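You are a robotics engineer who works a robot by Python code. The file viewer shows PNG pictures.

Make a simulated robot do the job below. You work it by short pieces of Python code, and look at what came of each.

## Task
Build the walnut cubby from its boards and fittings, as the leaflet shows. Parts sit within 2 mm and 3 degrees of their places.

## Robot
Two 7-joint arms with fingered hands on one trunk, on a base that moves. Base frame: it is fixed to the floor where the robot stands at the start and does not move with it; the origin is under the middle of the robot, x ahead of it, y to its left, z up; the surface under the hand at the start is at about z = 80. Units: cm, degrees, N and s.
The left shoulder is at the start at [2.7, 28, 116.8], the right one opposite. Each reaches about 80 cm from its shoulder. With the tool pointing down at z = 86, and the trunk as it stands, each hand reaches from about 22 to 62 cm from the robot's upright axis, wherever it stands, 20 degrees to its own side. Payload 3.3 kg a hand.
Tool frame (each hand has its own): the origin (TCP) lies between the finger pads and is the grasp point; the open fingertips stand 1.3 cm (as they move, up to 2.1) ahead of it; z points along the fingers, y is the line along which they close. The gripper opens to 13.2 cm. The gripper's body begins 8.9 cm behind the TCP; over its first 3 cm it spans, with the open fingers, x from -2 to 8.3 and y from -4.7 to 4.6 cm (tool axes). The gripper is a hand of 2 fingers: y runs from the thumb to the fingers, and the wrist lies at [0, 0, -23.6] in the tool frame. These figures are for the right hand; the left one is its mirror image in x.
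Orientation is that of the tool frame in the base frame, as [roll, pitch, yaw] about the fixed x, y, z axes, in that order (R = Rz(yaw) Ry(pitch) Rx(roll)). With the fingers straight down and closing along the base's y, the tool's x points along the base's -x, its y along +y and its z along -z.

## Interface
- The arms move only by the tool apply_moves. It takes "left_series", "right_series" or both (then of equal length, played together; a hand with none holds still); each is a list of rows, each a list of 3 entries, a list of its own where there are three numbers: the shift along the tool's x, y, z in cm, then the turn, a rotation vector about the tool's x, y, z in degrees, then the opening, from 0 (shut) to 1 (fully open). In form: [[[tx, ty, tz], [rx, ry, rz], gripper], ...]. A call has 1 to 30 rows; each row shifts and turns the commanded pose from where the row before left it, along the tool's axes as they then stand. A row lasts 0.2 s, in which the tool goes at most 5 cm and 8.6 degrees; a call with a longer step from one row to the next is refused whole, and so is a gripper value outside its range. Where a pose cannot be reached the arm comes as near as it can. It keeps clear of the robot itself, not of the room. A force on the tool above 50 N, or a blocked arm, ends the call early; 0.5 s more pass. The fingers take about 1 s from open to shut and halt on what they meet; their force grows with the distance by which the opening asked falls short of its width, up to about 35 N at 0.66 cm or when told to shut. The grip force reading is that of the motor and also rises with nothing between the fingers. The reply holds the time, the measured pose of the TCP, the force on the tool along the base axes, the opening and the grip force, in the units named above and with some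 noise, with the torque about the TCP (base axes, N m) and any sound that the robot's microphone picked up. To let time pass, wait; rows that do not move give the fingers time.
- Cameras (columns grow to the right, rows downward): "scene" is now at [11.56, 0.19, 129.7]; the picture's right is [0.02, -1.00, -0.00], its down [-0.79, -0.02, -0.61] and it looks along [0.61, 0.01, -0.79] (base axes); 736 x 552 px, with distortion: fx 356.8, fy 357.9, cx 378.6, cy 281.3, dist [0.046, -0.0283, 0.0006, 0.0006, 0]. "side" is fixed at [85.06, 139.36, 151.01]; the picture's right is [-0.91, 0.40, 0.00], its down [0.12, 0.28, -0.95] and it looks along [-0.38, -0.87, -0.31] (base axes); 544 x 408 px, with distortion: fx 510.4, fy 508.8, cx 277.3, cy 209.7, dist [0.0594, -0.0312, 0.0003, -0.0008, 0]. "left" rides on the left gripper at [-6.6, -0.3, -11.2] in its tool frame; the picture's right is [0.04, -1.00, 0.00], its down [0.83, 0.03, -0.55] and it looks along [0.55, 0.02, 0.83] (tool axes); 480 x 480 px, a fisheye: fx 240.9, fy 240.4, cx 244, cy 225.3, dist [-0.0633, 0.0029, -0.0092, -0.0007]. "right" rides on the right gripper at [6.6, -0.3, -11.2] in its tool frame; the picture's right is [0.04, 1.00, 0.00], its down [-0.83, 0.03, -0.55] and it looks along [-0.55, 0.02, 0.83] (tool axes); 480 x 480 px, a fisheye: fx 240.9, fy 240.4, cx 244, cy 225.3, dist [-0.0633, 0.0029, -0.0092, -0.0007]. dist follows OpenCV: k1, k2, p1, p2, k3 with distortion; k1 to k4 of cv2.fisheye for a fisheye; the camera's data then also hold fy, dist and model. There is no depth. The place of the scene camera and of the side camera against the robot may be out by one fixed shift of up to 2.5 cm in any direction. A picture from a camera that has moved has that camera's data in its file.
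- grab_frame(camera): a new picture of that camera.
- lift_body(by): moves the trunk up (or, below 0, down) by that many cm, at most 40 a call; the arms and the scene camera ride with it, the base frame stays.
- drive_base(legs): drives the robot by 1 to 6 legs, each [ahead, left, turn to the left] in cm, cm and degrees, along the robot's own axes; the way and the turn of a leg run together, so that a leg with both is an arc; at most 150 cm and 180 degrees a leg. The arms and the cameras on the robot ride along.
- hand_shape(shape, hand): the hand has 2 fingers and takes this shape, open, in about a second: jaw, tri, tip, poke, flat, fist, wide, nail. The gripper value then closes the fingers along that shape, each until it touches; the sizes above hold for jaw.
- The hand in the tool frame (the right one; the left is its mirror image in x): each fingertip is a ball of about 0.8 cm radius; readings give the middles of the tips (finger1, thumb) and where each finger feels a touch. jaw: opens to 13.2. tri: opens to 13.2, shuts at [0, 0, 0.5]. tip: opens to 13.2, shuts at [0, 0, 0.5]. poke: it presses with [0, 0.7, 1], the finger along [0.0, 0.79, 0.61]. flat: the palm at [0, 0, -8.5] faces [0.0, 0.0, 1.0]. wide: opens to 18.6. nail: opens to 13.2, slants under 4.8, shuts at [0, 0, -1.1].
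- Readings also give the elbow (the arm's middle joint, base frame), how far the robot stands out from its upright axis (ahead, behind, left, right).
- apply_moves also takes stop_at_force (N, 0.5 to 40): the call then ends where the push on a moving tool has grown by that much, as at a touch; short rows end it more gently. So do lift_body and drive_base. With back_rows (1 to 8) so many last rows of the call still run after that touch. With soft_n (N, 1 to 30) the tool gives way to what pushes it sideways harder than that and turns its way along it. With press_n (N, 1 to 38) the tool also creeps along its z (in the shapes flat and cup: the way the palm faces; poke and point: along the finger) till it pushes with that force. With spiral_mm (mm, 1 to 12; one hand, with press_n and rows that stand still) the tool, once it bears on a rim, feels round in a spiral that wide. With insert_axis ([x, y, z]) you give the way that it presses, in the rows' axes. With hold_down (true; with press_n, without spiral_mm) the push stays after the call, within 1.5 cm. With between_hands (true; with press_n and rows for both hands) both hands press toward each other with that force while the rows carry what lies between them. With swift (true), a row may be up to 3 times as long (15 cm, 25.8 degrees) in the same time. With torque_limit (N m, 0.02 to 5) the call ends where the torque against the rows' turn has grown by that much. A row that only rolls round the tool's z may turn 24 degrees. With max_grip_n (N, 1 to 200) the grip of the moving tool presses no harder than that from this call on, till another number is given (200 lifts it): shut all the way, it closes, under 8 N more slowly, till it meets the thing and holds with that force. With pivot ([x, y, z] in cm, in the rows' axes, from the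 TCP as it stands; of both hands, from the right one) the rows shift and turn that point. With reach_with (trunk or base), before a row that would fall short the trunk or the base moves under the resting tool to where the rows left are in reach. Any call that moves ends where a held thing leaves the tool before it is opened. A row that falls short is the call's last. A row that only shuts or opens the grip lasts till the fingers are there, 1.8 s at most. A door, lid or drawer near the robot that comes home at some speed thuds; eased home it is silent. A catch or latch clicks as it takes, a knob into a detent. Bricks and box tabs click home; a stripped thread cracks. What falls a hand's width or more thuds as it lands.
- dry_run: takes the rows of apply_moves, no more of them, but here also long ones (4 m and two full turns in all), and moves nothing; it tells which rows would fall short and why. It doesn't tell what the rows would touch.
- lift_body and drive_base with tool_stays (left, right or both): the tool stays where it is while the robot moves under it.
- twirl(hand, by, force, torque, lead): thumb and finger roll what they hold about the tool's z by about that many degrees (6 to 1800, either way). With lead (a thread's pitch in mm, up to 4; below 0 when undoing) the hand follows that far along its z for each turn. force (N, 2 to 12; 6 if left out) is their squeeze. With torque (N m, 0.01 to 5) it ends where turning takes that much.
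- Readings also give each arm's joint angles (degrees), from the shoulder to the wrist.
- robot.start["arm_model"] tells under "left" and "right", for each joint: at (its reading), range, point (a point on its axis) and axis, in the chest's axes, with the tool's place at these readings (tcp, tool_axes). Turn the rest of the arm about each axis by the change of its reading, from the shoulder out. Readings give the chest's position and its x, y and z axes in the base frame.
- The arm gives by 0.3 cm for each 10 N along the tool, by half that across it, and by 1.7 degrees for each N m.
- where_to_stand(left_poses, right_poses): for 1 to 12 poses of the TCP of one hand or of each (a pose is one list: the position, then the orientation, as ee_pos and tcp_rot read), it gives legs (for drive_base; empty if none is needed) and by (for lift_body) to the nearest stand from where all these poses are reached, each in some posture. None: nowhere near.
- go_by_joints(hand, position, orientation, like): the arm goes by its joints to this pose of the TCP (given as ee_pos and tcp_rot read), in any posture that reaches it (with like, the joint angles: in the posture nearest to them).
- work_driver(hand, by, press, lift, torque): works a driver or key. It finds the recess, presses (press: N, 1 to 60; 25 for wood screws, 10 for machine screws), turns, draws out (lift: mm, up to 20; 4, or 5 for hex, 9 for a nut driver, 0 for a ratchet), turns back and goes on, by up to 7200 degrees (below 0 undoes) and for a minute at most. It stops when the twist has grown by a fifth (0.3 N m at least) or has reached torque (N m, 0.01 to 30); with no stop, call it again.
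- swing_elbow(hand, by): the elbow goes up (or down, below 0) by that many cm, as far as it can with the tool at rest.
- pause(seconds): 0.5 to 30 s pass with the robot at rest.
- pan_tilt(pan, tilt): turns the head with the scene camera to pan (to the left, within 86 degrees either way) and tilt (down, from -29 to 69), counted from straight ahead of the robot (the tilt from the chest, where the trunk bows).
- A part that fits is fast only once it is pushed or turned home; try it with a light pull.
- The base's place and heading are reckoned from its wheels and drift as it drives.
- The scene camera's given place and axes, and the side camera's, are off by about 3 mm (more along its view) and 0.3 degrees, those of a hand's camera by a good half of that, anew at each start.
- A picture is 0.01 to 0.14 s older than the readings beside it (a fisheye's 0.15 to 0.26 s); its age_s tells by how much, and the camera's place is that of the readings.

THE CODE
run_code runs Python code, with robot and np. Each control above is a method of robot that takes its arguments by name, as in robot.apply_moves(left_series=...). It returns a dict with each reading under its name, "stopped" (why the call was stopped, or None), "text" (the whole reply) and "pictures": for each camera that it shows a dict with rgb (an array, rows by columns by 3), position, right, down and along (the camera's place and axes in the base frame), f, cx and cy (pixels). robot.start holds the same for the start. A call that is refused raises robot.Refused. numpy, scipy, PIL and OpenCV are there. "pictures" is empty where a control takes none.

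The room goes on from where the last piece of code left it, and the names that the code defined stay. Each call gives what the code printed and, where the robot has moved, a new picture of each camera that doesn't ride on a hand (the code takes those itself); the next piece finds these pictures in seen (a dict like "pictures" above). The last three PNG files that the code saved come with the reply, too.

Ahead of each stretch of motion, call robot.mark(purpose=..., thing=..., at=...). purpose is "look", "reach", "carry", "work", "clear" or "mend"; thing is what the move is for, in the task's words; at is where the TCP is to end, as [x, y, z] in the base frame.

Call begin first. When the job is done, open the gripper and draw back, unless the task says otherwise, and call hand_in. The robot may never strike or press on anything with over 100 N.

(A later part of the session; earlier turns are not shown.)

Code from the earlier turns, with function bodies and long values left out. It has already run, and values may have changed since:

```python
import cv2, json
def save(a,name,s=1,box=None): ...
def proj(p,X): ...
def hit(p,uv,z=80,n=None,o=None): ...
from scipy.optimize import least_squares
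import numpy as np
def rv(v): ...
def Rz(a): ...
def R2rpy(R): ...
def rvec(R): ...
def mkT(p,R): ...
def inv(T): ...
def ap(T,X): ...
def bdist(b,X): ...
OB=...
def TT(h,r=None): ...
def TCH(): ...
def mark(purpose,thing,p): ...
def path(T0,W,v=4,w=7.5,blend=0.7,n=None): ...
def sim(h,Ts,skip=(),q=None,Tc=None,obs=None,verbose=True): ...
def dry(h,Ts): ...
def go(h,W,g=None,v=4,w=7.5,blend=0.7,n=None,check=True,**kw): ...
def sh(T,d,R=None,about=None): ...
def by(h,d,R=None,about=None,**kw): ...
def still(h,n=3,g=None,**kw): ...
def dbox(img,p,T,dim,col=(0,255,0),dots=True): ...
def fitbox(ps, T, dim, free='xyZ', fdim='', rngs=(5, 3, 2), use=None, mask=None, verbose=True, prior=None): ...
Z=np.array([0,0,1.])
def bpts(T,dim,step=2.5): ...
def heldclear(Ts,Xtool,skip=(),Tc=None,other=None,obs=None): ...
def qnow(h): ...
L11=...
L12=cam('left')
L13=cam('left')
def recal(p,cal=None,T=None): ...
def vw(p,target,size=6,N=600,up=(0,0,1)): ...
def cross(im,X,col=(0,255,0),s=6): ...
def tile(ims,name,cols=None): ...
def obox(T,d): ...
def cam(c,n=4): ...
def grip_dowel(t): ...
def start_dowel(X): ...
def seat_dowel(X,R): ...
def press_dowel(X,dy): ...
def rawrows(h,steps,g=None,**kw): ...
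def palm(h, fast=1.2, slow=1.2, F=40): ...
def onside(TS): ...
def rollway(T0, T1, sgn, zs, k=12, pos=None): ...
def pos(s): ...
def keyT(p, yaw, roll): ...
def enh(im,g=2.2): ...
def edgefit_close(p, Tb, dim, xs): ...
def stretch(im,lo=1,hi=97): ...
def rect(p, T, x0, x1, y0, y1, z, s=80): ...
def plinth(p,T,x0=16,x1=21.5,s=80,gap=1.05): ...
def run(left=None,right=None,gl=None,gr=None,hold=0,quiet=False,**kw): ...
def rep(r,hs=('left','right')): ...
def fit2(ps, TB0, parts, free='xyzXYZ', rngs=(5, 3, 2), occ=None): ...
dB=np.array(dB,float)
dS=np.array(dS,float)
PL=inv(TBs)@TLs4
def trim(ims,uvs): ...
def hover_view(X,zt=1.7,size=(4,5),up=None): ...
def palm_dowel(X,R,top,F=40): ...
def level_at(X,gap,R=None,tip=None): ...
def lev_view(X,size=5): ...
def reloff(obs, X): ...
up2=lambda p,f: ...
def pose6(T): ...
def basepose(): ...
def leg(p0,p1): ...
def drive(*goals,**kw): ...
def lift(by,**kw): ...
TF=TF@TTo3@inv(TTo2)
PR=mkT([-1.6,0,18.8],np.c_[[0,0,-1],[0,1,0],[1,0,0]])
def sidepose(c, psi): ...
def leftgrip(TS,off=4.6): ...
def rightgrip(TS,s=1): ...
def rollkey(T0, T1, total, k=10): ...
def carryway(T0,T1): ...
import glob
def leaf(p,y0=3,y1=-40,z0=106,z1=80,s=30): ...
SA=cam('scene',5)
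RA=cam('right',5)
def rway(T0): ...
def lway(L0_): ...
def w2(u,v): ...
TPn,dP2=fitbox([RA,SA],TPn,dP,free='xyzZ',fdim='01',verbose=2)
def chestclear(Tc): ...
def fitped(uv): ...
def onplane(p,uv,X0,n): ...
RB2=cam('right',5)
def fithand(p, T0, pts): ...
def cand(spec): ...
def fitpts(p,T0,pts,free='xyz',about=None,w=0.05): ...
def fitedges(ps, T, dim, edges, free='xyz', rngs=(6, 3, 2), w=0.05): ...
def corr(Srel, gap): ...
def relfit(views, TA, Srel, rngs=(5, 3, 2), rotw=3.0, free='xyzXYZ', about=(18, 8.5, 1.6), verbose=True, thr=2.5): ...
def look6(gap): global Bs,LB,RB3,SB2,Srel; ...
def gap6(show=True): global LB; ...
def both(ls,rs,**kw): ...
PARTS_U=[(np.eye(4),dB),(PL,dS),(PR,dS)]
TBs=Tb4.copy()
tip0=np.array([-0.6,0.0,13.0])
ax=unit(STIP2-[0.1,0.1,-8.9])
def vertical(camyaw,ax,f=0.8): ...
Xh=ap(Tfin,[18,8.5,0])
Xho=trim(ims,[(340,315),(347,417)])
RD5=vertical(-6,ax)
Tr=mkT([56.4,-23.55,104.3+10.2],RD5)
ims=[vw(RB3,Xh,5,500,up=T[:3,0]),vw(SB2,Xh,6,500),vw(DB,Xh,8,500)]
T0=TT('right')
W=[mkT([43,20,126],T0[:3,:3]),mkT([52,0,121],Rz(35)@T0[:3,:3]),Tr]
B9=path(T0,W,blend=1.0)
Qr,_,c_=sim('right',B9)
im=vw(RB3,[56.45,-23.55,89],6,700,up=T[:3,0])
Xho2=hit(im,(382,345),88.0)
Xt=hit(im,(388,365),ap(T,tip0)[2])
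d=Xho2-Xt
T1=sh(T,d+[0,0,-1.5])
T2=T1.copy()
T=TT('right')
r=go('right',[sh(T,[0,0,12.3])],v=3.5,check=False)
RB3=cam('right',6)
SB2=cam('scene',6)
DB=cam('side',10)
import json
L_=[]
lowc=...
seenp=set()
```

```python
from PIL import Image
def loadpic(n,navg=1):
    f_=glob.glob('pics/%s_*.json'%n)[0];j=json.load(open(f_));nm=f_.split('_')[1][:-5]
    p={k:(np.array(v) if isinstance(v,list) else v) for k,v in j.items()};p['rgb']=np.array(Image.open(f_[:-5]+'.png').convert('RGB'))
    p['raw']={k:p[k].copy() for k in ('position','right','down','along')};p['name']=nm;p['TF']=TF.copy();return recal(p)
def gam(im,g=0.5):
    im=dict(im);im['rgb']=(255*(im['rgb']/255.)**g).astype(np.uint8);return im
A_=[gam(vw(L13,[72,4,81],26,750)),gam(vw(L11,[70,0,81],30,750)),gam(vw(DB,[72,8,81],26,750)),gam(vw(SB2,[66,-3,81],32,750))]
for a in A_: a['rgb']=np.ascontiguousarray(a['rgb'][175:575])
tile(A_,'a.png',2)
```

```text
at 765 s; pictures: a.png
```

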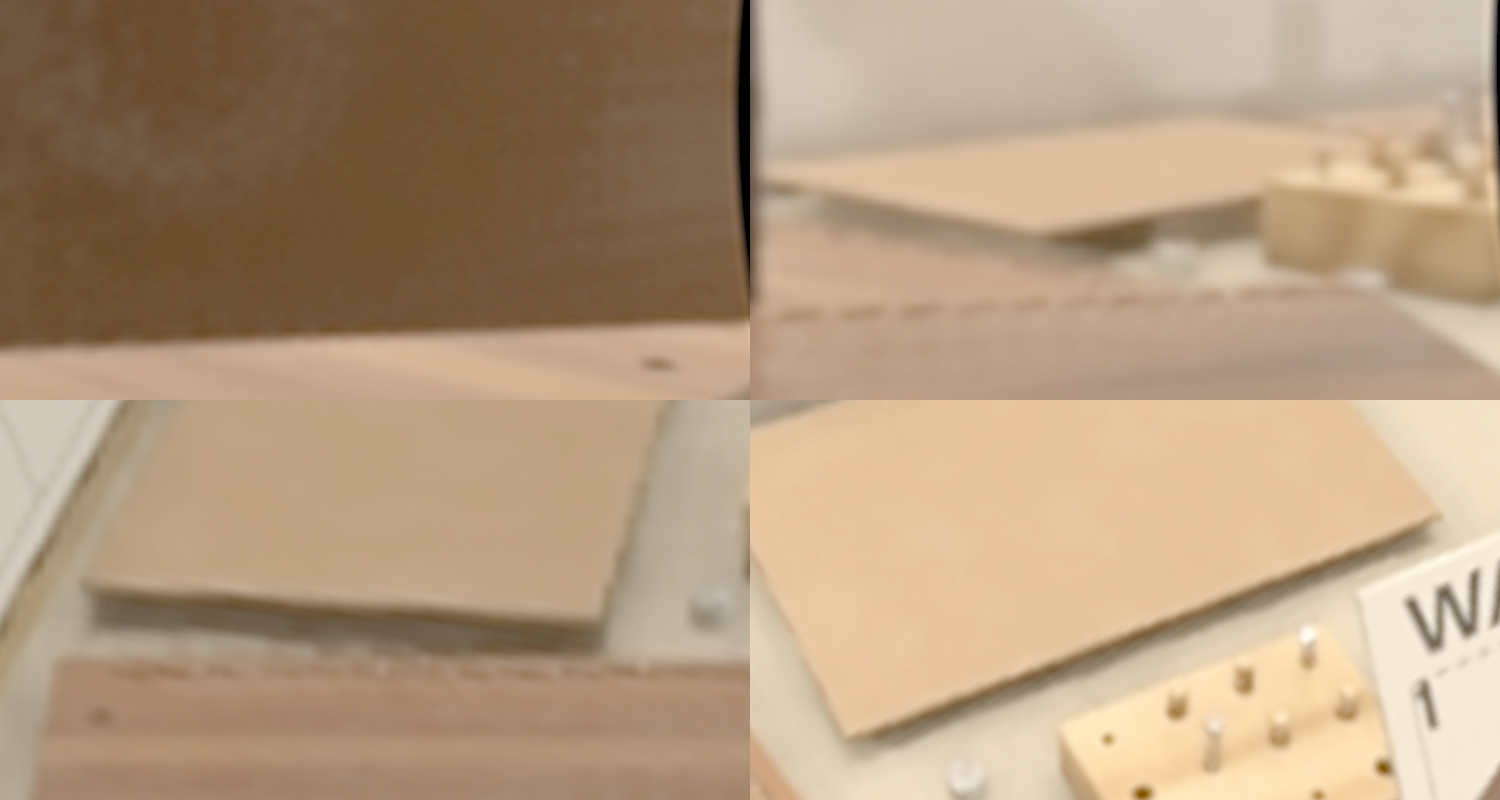

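```python
i11=gam(vw(L11,[66,5,81],16,900));i_s=gam(vw(SB2,[66,5,81],16,900));
tile([stretch(i11),stretch(i_s)],'a.png')
i12=gam(vw(L12,[66,5,81],20,900));i10=gam(vw(RB2,[64,3,81],20,900));tile([i12,i10],'b.png')
```

```text
at 765 s; pictures: a.png, b.png
```

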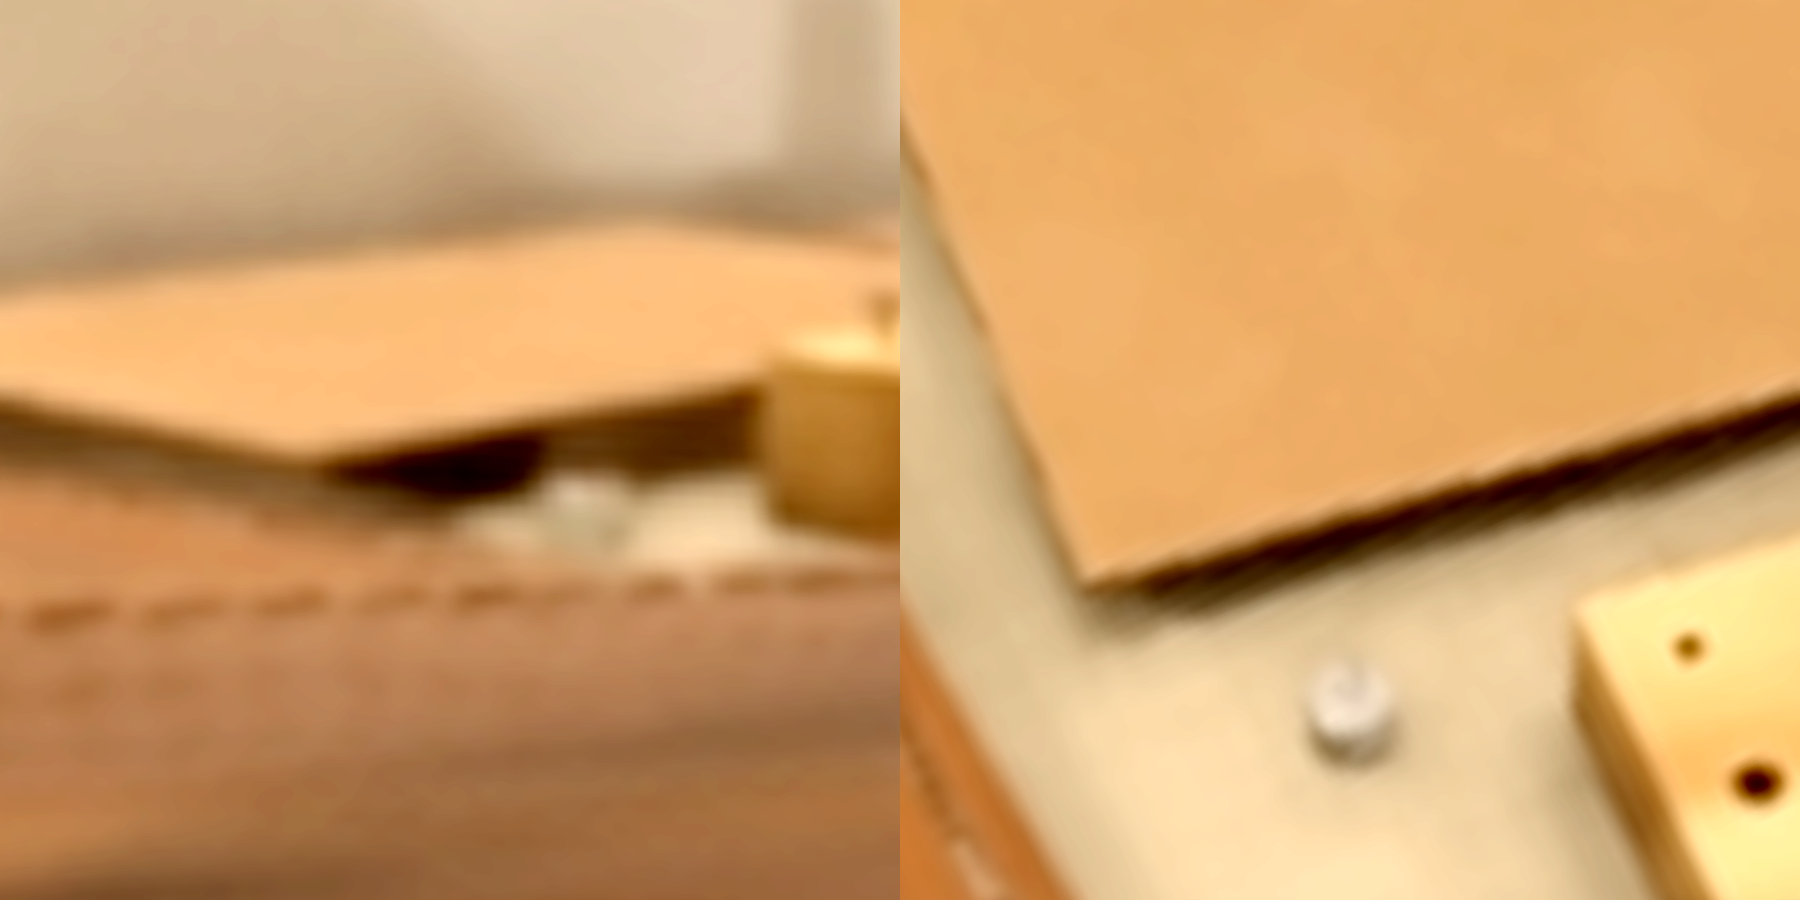

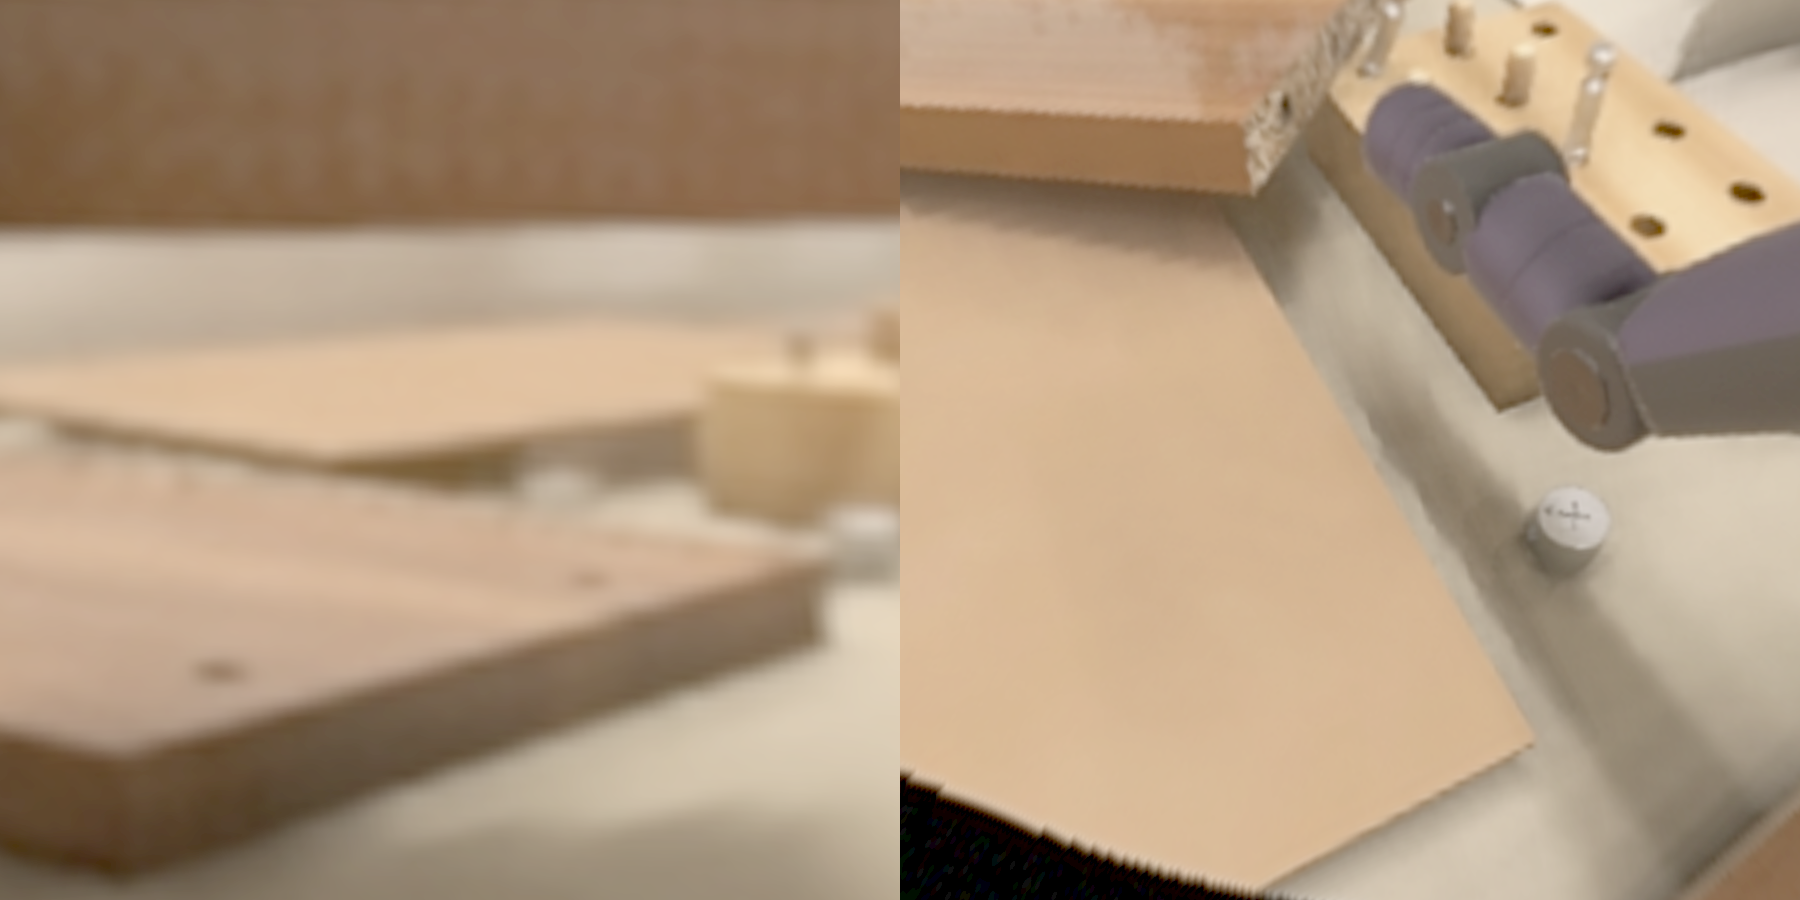

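```python
def zat(im,uv,xy):
    s_=least_squares(lambda z:proj(im,np.array([xy[0],xy[1],z[0]]))-np.array(uv),[81.]);return round(float(s_.x[0]),2),s_.fun.round(0)
print('block top',zat(i11,(765,360),(60.2,3.4)),'bottom',zat(i11,(772,520),(60.2,3.4)),'panel corner top',zat(i11,(310,450),(64.1,10.1)))
print('block top',zat(i12,(700,378),(60.2,3.4)),'bottom',zat(i12,(705,505),(60.2,3.4)),'panel corner top',zat(i12,(330,452),(64.1,10.1)))
print('batten end',[hit(i11,(540,v),80) for v in (480,490,500)],'side',hit(i11,(400,490),80))
print('panel corner scene',hit(i_s,(185,580),81.5),'block corner',hit(i_s,(680,605),83.1))
for nm,ps_ in (('scene+right',[RA,SA]),('now',[RB3,SB2]),('close',[RB2,RA])):
    t_,d_=fitbox(ps_,TPn,[27.9,18.2,0.3],free='xyzZ',fdim='01',verbose=1)
```

```text
block top (83.07, array([-2., -0.])) bottom (80.33, array([-12.,  -0.])) panel corner top (81.9, array([ 3., -0.]))
block top (82.91, array([1., 0.])) bottom (80.22, array([-5., -0.])) panel corner top (81.63, array([11., -0.]))
batten end [array([66.5 ,  2.12, 80.  ]), array([65.83,  2.83, 80.  ]), array([65.19,  3.52, 80.  ])] side [67.65  4.63 80.  ]
panel corner scene [64.56 10.48 81.5 ] block corner [59.81  3.27 83.1 ]
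fit c [72.79 -3.86 81.87] o [64.05 10.34 81.72] rpy [  0.     0.   -91.66] dim [27.88 18.29  0.3 ] n 276 mad 0.27
fit c [72.67 -3.56 82.12] o [64.09 10.55 81.97] rpy [  0.     0.   -92.17] dim [27.55 18.21  0.3 ] n 191 mad 0.13
fit c [72.88 -3.96 81.32] o [64.05 10.36 81.17] rpy [  0.     0.   -91.68] dim [28.11 18.47  0.3 ] n 183 mad 0.20
at 765 s; pictures: none, as the robot has not moved
```

```python
SB2=cam('scene',5);TBs=fit2([SB2],TBs,PARTS_U,free='xyZ');TL1=TT('left');HU=inv(TL1)@TBs
print('grip in side',ap(inv(TBs@PR),TL1[:3,3]))
foot=ap(TBs,[28.4,7.5,-1.2]);axis=TBs[:3,1].copy();updir=TBs[:3,2].copy();print(foot,axis,updir)
def upose(th,f,h=0):
    R=rv(-th*axis)
    if (R@Z)@updir>1e-6: R=rv(th*axis)
    return sh(TBs,f*updir+[0,0,h],R,foot)
def lpose(th,f,h=0,extra=0):
    U=upose(th,f,h);T=U@inv(HU);T[:3,:3]=(upose(th+extra,f,h)@inv(HU))[:3,:3];return T
FS=26.6;Ufin=upose(90,FS);print(Ufin,ap(Ufin,[[-1.6,15,-1.2],[-1.6,0,-1.2],[28.4,15,-1.2],[28.4,0,-1.2]]))
XU=np.vstack([bpts(P,d) for P,d in PARTS_U])
K1=path(TL1,[lpose(t_,0) for t_ in (4,8,12,15)],v=2,w=3.5,blend=0)
K2=path(K1[-1],[lpose(16,0,1.0),lpose(18,6,1.1,3),lpose(21,FS,1.0,7)],v=2.5,blend=0.5)
K3=path(K2[-1],[lpose(23,FS,0.1,7)]+[lpose(t_,FS,0.05,max(0,7-(t_-23)*0.4)) for t_ in np.arange(28,90.1,6.2)],v=2.5,w=5,blend=0.2)
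OBt={k_:v for k_,v in OB.items() if k_ not in ('Lb','Ls','side')}
Ql,_,cl=sim('left',K1+K2+K3,obs=OBt);print(Ql.round()[::6],cl.round(1));print(dry('left',K1+K2+K3))
heldclear(K1+K2+K3,ap(HU,XU),obs=OBt,other={'right':np.repeat(qnow('right')[None],len(Ql),0)});print(len(K1),len(K2),len(K3))
```

```text
fit2 n 229 mad 0.16 shift [-0.05 -0.02  0.  ] turn [ 0.    0.   -0.09]
grip in side [9.1  5.92 0.78]
[35.33 30.32 79.85] [-0.7   0.71  0.  ] [0.71 0.7  0.  ]
[[ 0.71 -0.7   0.   39.32]
 [ 0.7   0.71  0.   23.72]
 [-0.    0.    1.   81.05]
 [ 0.    0.    0.    1.  ]] [[27.64 33.27 79.85]
 [38.18 22.6  79.85]
 [48.98 54.35 79.85]
 [59.52 43.68 79.85]]
sim left n 35 err 0.0@18 clear 1.9 table@34 margin 22 j4@17 qend [ 12.   5. -52.  51. -25.  38. -92.]
[[ 19.  11. -26.  84. -46.   8.  16.]
 [  8.  12. -29. 103. -41.  -2.   5.]
 [ 31.  13. -29.  75. -46.  13.  -1.]
 [ 57.   8. -47.  27. -46.  43. -12.]
 [ 22.  11. -28.  76. -46.  13. -34.]
 [  9.  10. -41.  73. -32.  21. -72.]] [ 6.6  6.1  5.6  5.1  4.4  4.2  4.3  5.   6.   6.9  7.9  8.9 10.  11.1 12.4 13.7 14.9 15.2 15.  13.9 12.2 10.7  9.4  8.3  7.3  6.5  5.8  5.3  4.8  4.5  4.1
  3.8  3.4  2.8  1.9]
every row is in reach
left fingertips at the last pose, as now bent (base frame): [[39.0, 18.3, 90.7], [41.2, 19.7, 90.7]]
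held {'table': (-0.2, 3), 'table2': (0.8, 18), 'tray': (0.4, 17), 'top': (3.5, 0), 'printer': (2.3, 18)}
6 12 17
at 765 s; pictures: scene, side
```

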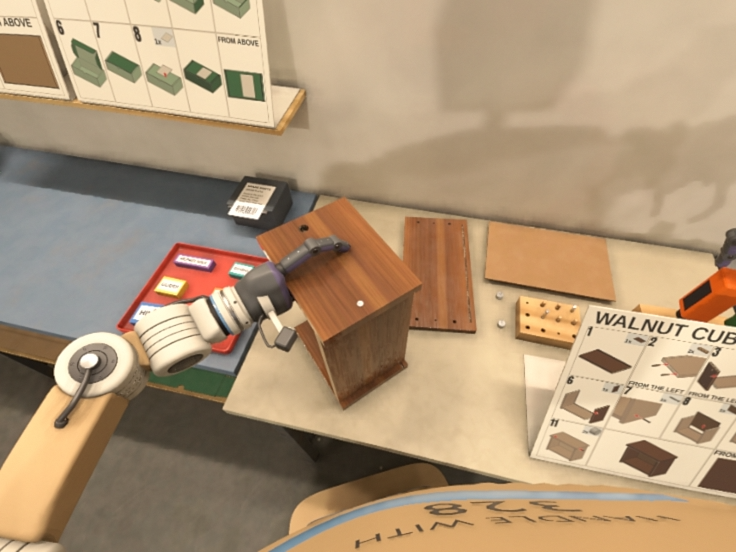

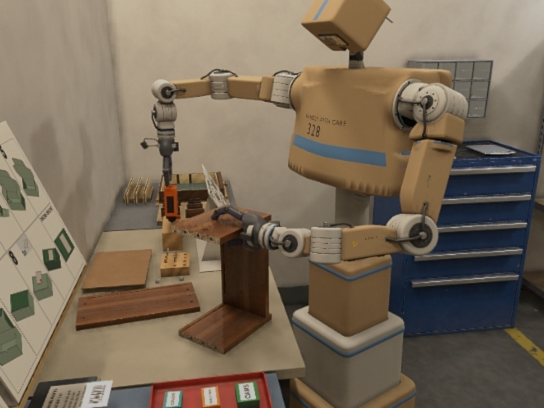

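```python
mark("carry","cubby frame",(Ufin@inv(HU))[:3,3])
K1=path(TL1,[lpose(t_,0,0.03) for t_ in (4,8,12,15)]+[lpose(16,0,0.8,1),lpose(16,0.3,1.8,2)],v=1.5,w=3.2,blend=0.2)
r=run(left=K1,hold=2)
SB2=cam('scene',4);Uh=fit2([SB2],TT('left')@HU,PARTS_U,rngs=(7,4,2));print(ap(Uh,[[28.4,15,-1.2],[28.4,0,-1.2]]),rvec(TBs[:3,:3].T@Uh[:3,:3]))
im=SB2['rgb'].copy()
for P,d in PARTS_U: dbox(im,SB2,Uh@P,d)
save(cv2.resize(im[150:480,180:520],None,fx=2.5,fy=2.5),'a.png')
```

```text
t 767.7 stopped: None chest z 136.93 {'left_mean force': [0.22, 0.09, -10.04], 'left_touch': [[0.02, 0.73, 0.3], [0.01, -0.89, 0.37]], 'right_mean force': [-0.25, -0.3, 0.1]}
  left p [ 38.25  31.2  112.68] z [0.704, -0.71, -0.002] y [-0.215, -0.215, 0.953] F [-0.6  1.  -9.8] M [0.01 0.1  0.01] open 1.27 gf 34.6 tips [[-0.02, 1.1, 0.33], [0.05, -1.4, 0.49]] q [8, 12, -30, 108, -40, -5, 5]
fit2 n 101 mad 0.11 shift [-0.16  0.06  0.45] turn [0.71 0.38 0.71]
[[30.57 36.81 82.07]
 [41.27 26.3  81.9 ]] [ -0.76 -18.13   0.76]
at 769 s; pictures: scene, side, a.png
```

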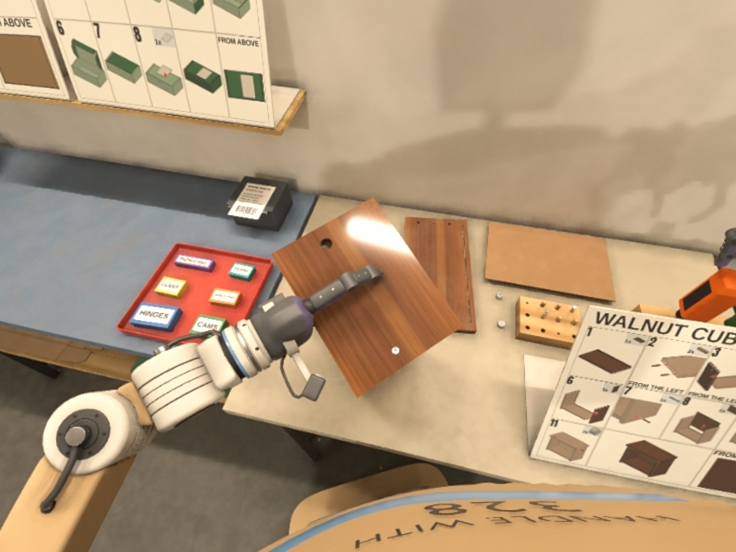

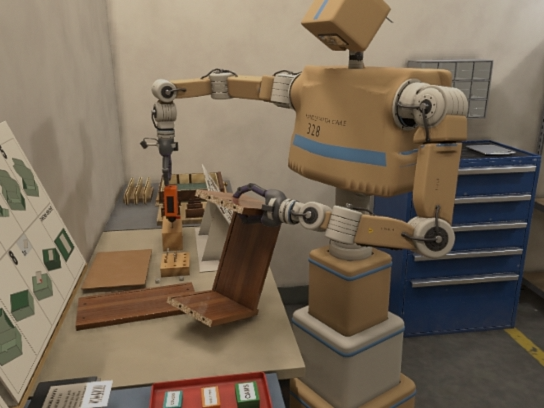

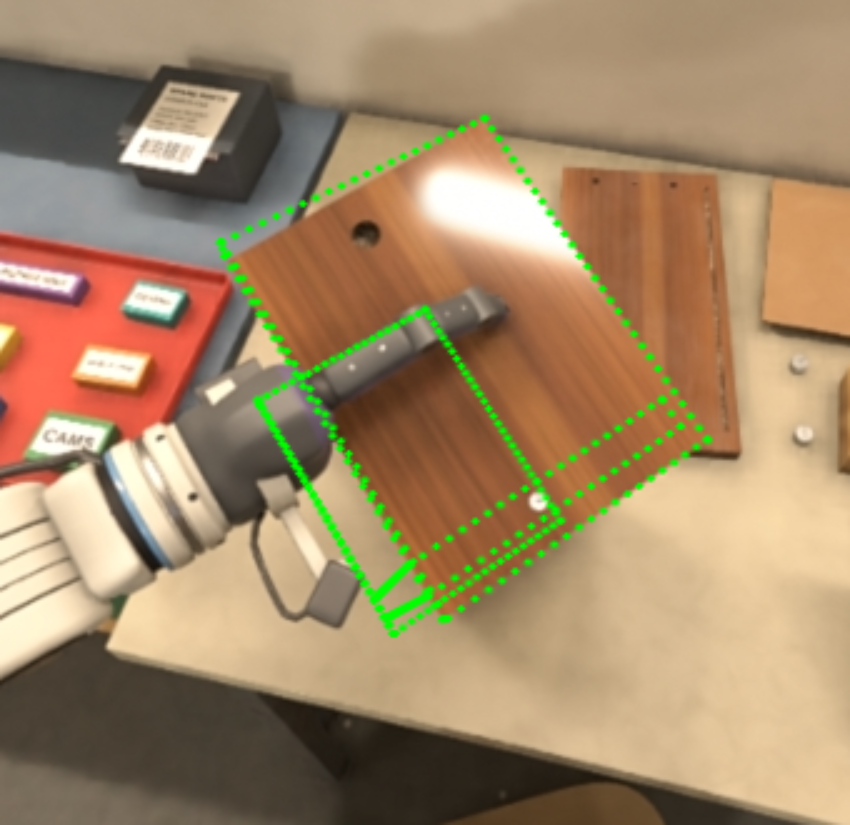

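```python
K2=path(TT('left'),[lpose(18,6,1.8,3),lpose(20,FS-3,1.7,6),lpose(22,FS,1.0,7),lpose(25,FS,0.2,6)],v=2.4,blend=0.7)
r=run(left=K2,hold=2)
SB2=cam('scene',4);Uh=fit2([SB2],upose(24,FS,0.2),PARTS_U,rngs=(8,5,3,2));print(ap(Uh,[[28.4,15,-1.2],[28.4,0,-1.2]]),rvec(TBs[:3,:3].T@Uh[:3,:3]))
im=SB2['rgb'].copy()
for P,d in PARTS_U: dbox(im,SB2,Uh@P,d)
save(cv2.resize(im[100:430,150:490],None,fx=2.5,fy=2.5),'a.png')
```

```text
t 772.6 stopped: None chest z 137.18 {'left_mean force': [0.31, -2.91, 3.54], 'left_touch': [[-0.05, 0.83, 0.35], [-0.02, -0.64, 0.46]], 'right_mean force': [0.08, 0.15, -0.17]}
  left p [ 53.88  45.96 111.75] z [0.701, -0.713, 0.012] y [-0.372, -0.352, 0.859] F [ 1.6 -2.6  4.2] M [-0.23  0.11 -0.01] open 1.18 gf 35.0 tips [[0.0, 1.28, 0.39], [-0.02, -1.23, 0.36]] q [51, 10, -40, 40, -47, 34, -14]
fit2 n 148 mad 0.33 shift [-3.73 -2.27  3.43] turn [-3.16  4.5  -0.33]
[[44.14 51.29 83.26]
 [54.62 40.55 83.03]] [  0.51 -18.58   0.83]
at 773 s; pictures: scene, side, a.png
```

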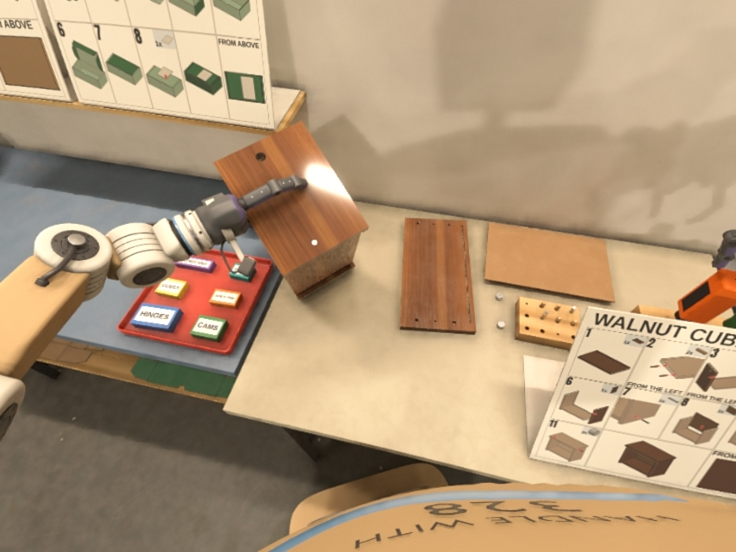

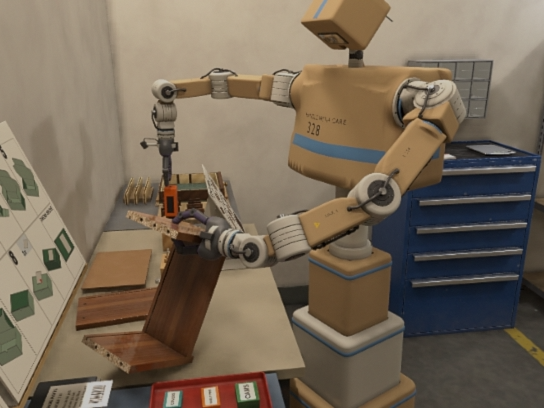

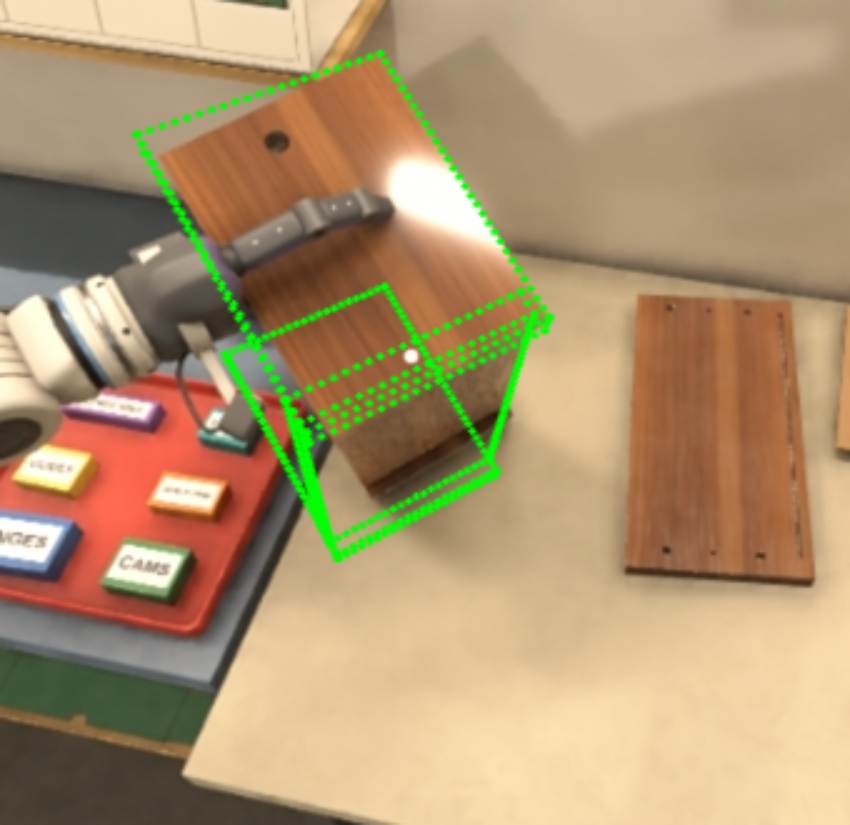

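```python
imU=vw(SB2,[52,46,98],44,1000);save(imU['rgb'],'a.png')
imD=vw(cam('side',4),[56,50,94],48,900);save(imD['rgb'],'b.png')
```

```text
at 773 s; pictures: a.png, b.png
```

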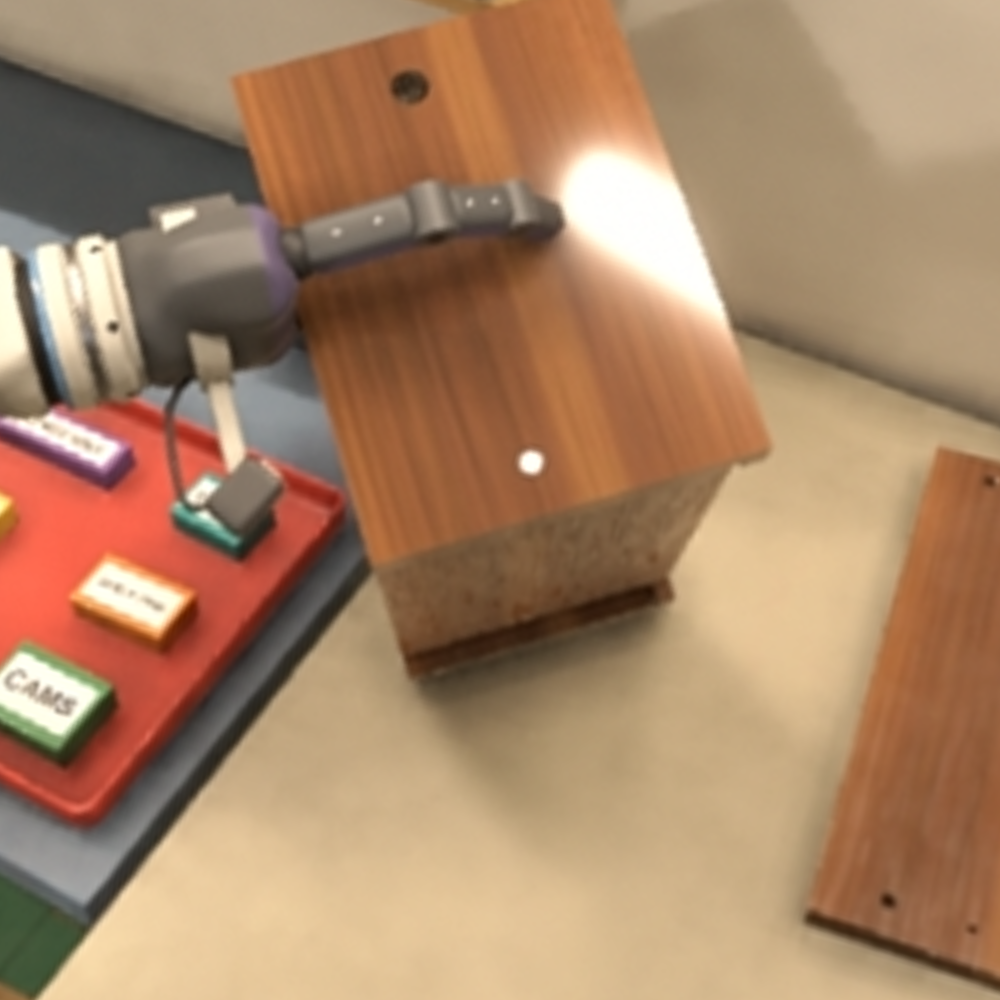

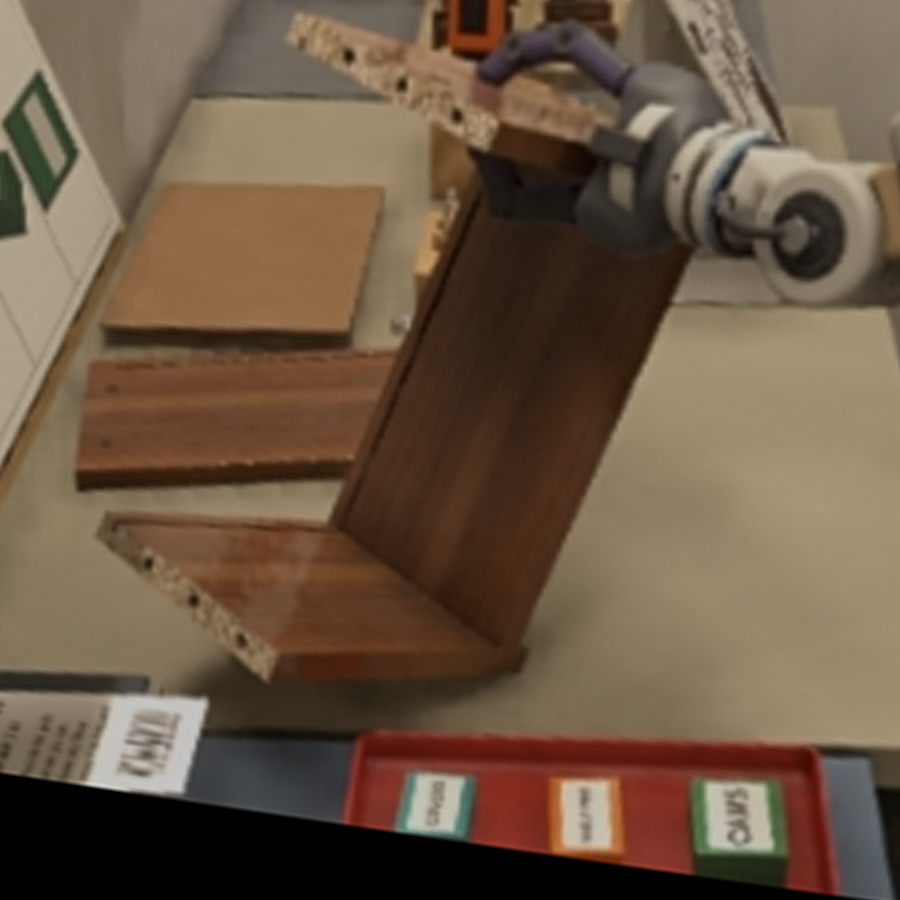

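```python
Uh=fitpts(imU,upose(26,FS,0.1),[([-1.6,15,18.8],(232,76)),([-1.6,15,-1.2],(374,566)),([-1.6,0,-1.2],(771,448)),([28.4,15,-1.2],(414,681)),([28.4,0,-1.2],(674,598)),([-1.6,8.5,0.8],(531,462))],free='xyzXYZ',w=0.3)
Uh=fit2([SB2],Uh,PARTS_U,rngs=(2,2));print(ap(Uh,[[28.4,15,-1.2],[28.4,0,-1.2]]),rvec(TBs[:3,:3].T@Uh[:3,:3]))
print('grip in side',ap(inv(Uh@PR),TT('left')[:3,3]),'rel',rvec((inv(TT('left'))@Uh)[:3,:3]@HU[:3,:3].T))
```

```text
res [-0.7  1.6 -1.  -0.7  1.4 -0.5 -1.  -2.3  0.6  1.8  0.6  0.1] x [ 1.7  -0.87  0.34 -5.56 -4.31 -1.4 ]
fit2 n 177 mad 0.16 shift [-0.19  0.01  0.17] turn [ 0.47 -0.24  0.21]
[[52.2  51.66 79.85]
 [62.44 40.85 81.63]] [ -0.35 -25.63  -6.98]
grip in side [8.95 5.95 0.86] rel [-5.71  1.81 -5.33]
at 773 s; pictures: none, as the robot has not moved
```

```python
Cf=ap(Uh,[28.4,15,-1.2]);HUn=inv(TT('left'))@Uh;HU2=HU.copy();HU2[:3,3]+= -ap(HU,ap(inv(Uh),TT('left')[:3,3]))
def upose2(th,sg,psi,h=0.12):
    R=Rz(psi)@rv(-sg*updir)@upose(th,0)[:3,:3];return mkT(Cf+[0,0,h]-R@[28.4,15,-1.2],R)
s_=least_squares(lambda x:rvec(upose2(*x)[:3,:3]@Uh[:3,:3].T),[25,7,0]);th0,sg0,ps0=s_.x;print(s_.x)
def blendT(A,B,f): return mkT(A[:3,3]*(1-f)+B[:3,3]*f,A[:3,:3]@rv(f*rvec(A[:3,:3].T@B[:3,:3])))
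W=[];Us=[]
for t_ in np.r_[np.arange(30,86,7),88.6]:
    f_=min(1,(t_-th0)/32);U=upose2(t_,sg0*(1-f_),ps0+(-8.5-ps0)*min(1,(t_-th0)/45));Us.append(U)
    T=U@inv(blendT(HUn,HU2,f_));T[:3,3]=ap(U,ap(inv(Uh),TT('left')[:3,3]));W.append(T)
K3=path(TT('left'),W,v=2.3,w=4.5,blend=0.2);Ql,_,cl=sim('left',K3,obs=OBt);print(dry('left',K3),len(K3))
print([round(float(bdist(OB['top'],ap(U,XU)).min()),1) for U in Us],ap(Us[-1],[[-1.6,15,-1.2],[-1.6,0,-1.2],[28.4,15,-1.2],[28.4,0,-1.2]]))
r=run(left=K3,hold=2,stop_at_force=25)
SB2=cam('scene',4);Uh2=fit2([SB2],Us[-1],PARTS_U,rngs=(5,3,2));print(ap(Uh2,[[-1.6,15,-1.2],[-1.6,0,-1.2],[28.4,15,-1.2],[28.4,0,-1.2]]),R2rpy(Uh2[:3,:3]))
im=SB2['rgb'].copy()
for P,d in PARTS_U: dbox(im,SB2,Uh2@P,d)
save(cv2.resize(im[170:480,180:520],None,fx=2.5,fy=2.5),'a.png')
```

```text
[25.73  6.82 -1.21]
sim left n 17 err 0.0@1 clear 2.9 table@16 margin 31 j2@16 qend [ 20.   8. -64.  49. -22.  43. -82.]
every row is in reach
left fingertips at the last pose, as now bent (base frame): [[38.3, 19.0, 91.1], [40.6, 20.0, 91.1]] 17
[10.9, 10.5, 10.1, 9.1, 7.9, 6.7, 5.3, 3.6, 2.1] [[27.98 33.97 80.7 ]
 [36.83 21.85 80.7 ]
 [52.2  51.66 79.97]
 [61.05 39.55 79.97]]
t 787.4 stopped: None chest z 137.21 {'left_mean force': [0.78, 0.26, -5.61], 'left_touch': [[-0.07, 1.04, 0.5], [-0.02, -0.63, 0.36]], 'right_mean force': [-0.09, -0.17, -0.12]}
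  left p [33.84 27.61 91.14] z [0.59, -0.807, -0.023] y [-0.806, -0.591, 0.029] F [ 0.3  1.1 -5.9] M [ 0.05 -0.08 -0.04] open 1.2 gf 35.1 tips [[-0.05, 1.34, 0.42], [0.03, -1.03, 0.39]] q [19, 9, -66, 51, -20, 42, -80]
fit2 n 287 mad 0.22 shift [-0.38  0.43 -0.49] turn [ 0.7  -0.77  0.7 ]
[[27.66 34.21 79.96]
 [36.66 22.21 79.93]
 [51.66 52.21 79.77]
 [60.66 40.21 79.74]] [ 0.1   0.36 36.86]
at 787 s; pictures: scene, side, a.png
```

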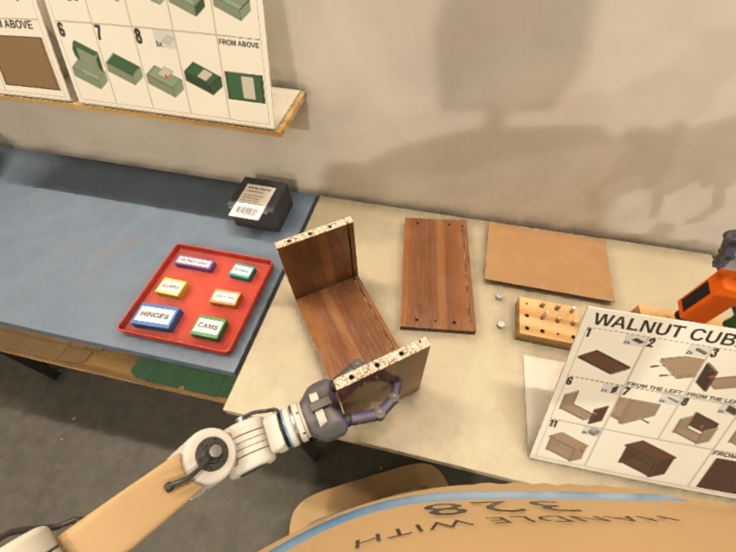

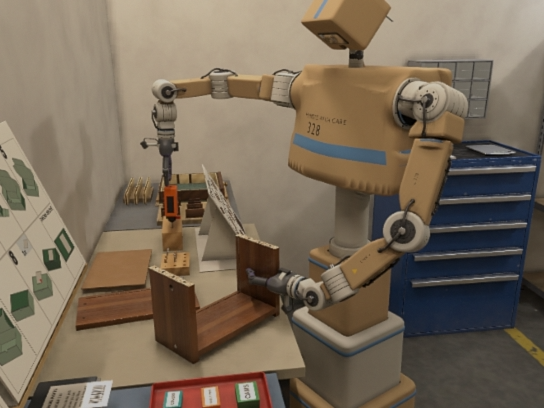

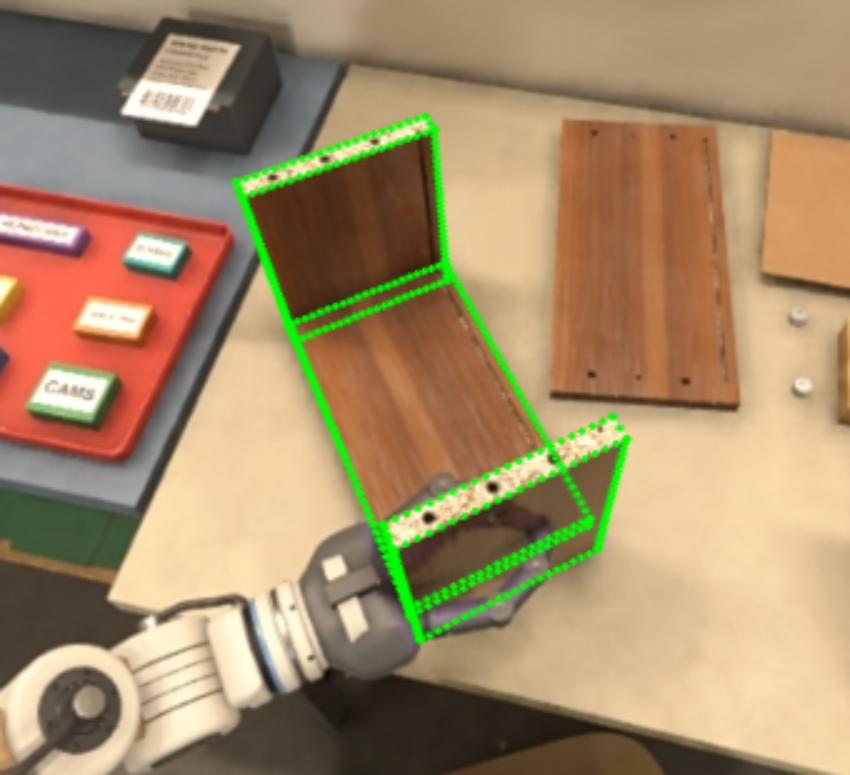

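```python
r=by('left',[0,0,-0.5],n=5,stop_at_force=5,check=False)
TL1=TT('left');Lb1=TL1@mkT([0,0,-12.5],np.eye(3));Lb1[2,3]+=2
mark("clear","cubby frame",Lb1[:3,3])
r=still('left',1,g=0.3,quiet=True)
Ts=path(TT('left'),[TL1@mkT([0,0,-4],np.eye(3)),Lb1]);sim('left',Ts,obs=OBt);print(dry('left',Ts))
r=run(left=Ts)
SB2=cam('scene',5);DB=cam('side',5);LB=cam('left',4)
U0=mkT([Uh2[0,3],Uh2[1,3],81.2],Rz(36.86));TU=fit2([SB2],U0,PARTS_U,free='xyzZ',rngs=(4,3,2));print(TU,ap(TU,[[-1.6,15,-1.2],[-1.6,0,-1.2],[28.4,15,-1.2],[28.4,0,-1.2]]))
for P in (PL,PR):
    t_=fit2([SB2],TU@P,[(np.eye(4),dS)],rngs=(2,2),occ=[obox(TU,dB),obox(TU@(PL if P is PR else PR),dS)])
im=LB['rgb'].copy()
for P,d in PARTS_U: dbox(im,LB,TU@P,d)
save(cv2.resize(im,None,fx=1.8,fy=1.8),'b.png')
```

```text
t 789.1 stopped: stopped in row 5 (left hand): the force on the tool changed by as much as was asked; the commanded pose now lies on the row's line, as far along as the tool got chest z 137.12 {'left_touch': [[-0.03, 1.02, 0.42], [0.0, -0.61, 0.36]]}
  left p [33.88 27.66 90.85] z [0.592, -0.806, -0.022] y [-0.805, -0.592, 0.027] F [-0.5 -1.6 -1.6] M [ 0.02 -0.11 -0.01] open 1.2 gf 35.1 tips [[0.05, 1.43, 0.49], [0.03, -1.03, 0.39]] q [20, 9, -66, 50, -20, 42, -80]
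sim left n 5 err 0.0@1 clear 2.3 table@0 margin 34 j2@0 qend [ 13.  31. -60.  71. -23.  45. -78.]
every row is in reach
left fingertips at the last pose, as now bent (base frame): [[31.7, 29.6, 93.2], [36.9, 31.9, 93.0]]
t 791.8 stopped: None chest z 137.19 {}
  left p [26.48 37.62 93.18] z [0.595, -0.804, -0.024] y [-0.803, -0.595, 0.023] F [-0.4  0.  -0.1] M [-0.    0.02  0.  ] open 3.91 gf 0.1 tips [[-0.04, 2.79, 0.52], [0.06, -2.91, 0.55]] q [12, 32, -60, 72, -22, 44, -78]
fit2 n 269 mad 0.18 shift [-0.02 -0.05 -0.23] turn [0.   0.   0.04]
[[ 0.8  -0.6   0.   37.93]
 [ 0.6   0.8   0.   23.12]
 [ 0.    0.    1.   80.97]
 [ 0.    0.    0.    1.  ]] [[27.65 34.15 79.77]
 [36.65 22.15 79.77]
 [51.64 52.16 79.77]
 [60.64 40.17 79.77]]
fit2 n 106 mad 0.13 shift [ 0.33  0.16 -0.06] turn [ 0.71 -1.35 -0.26]
fit2 n 108 mad 0.08 shift [-0.04  0.    0.04] turn [0.09 0.12 0.05]
at 792 s; pictures: scene, side, b.png
```

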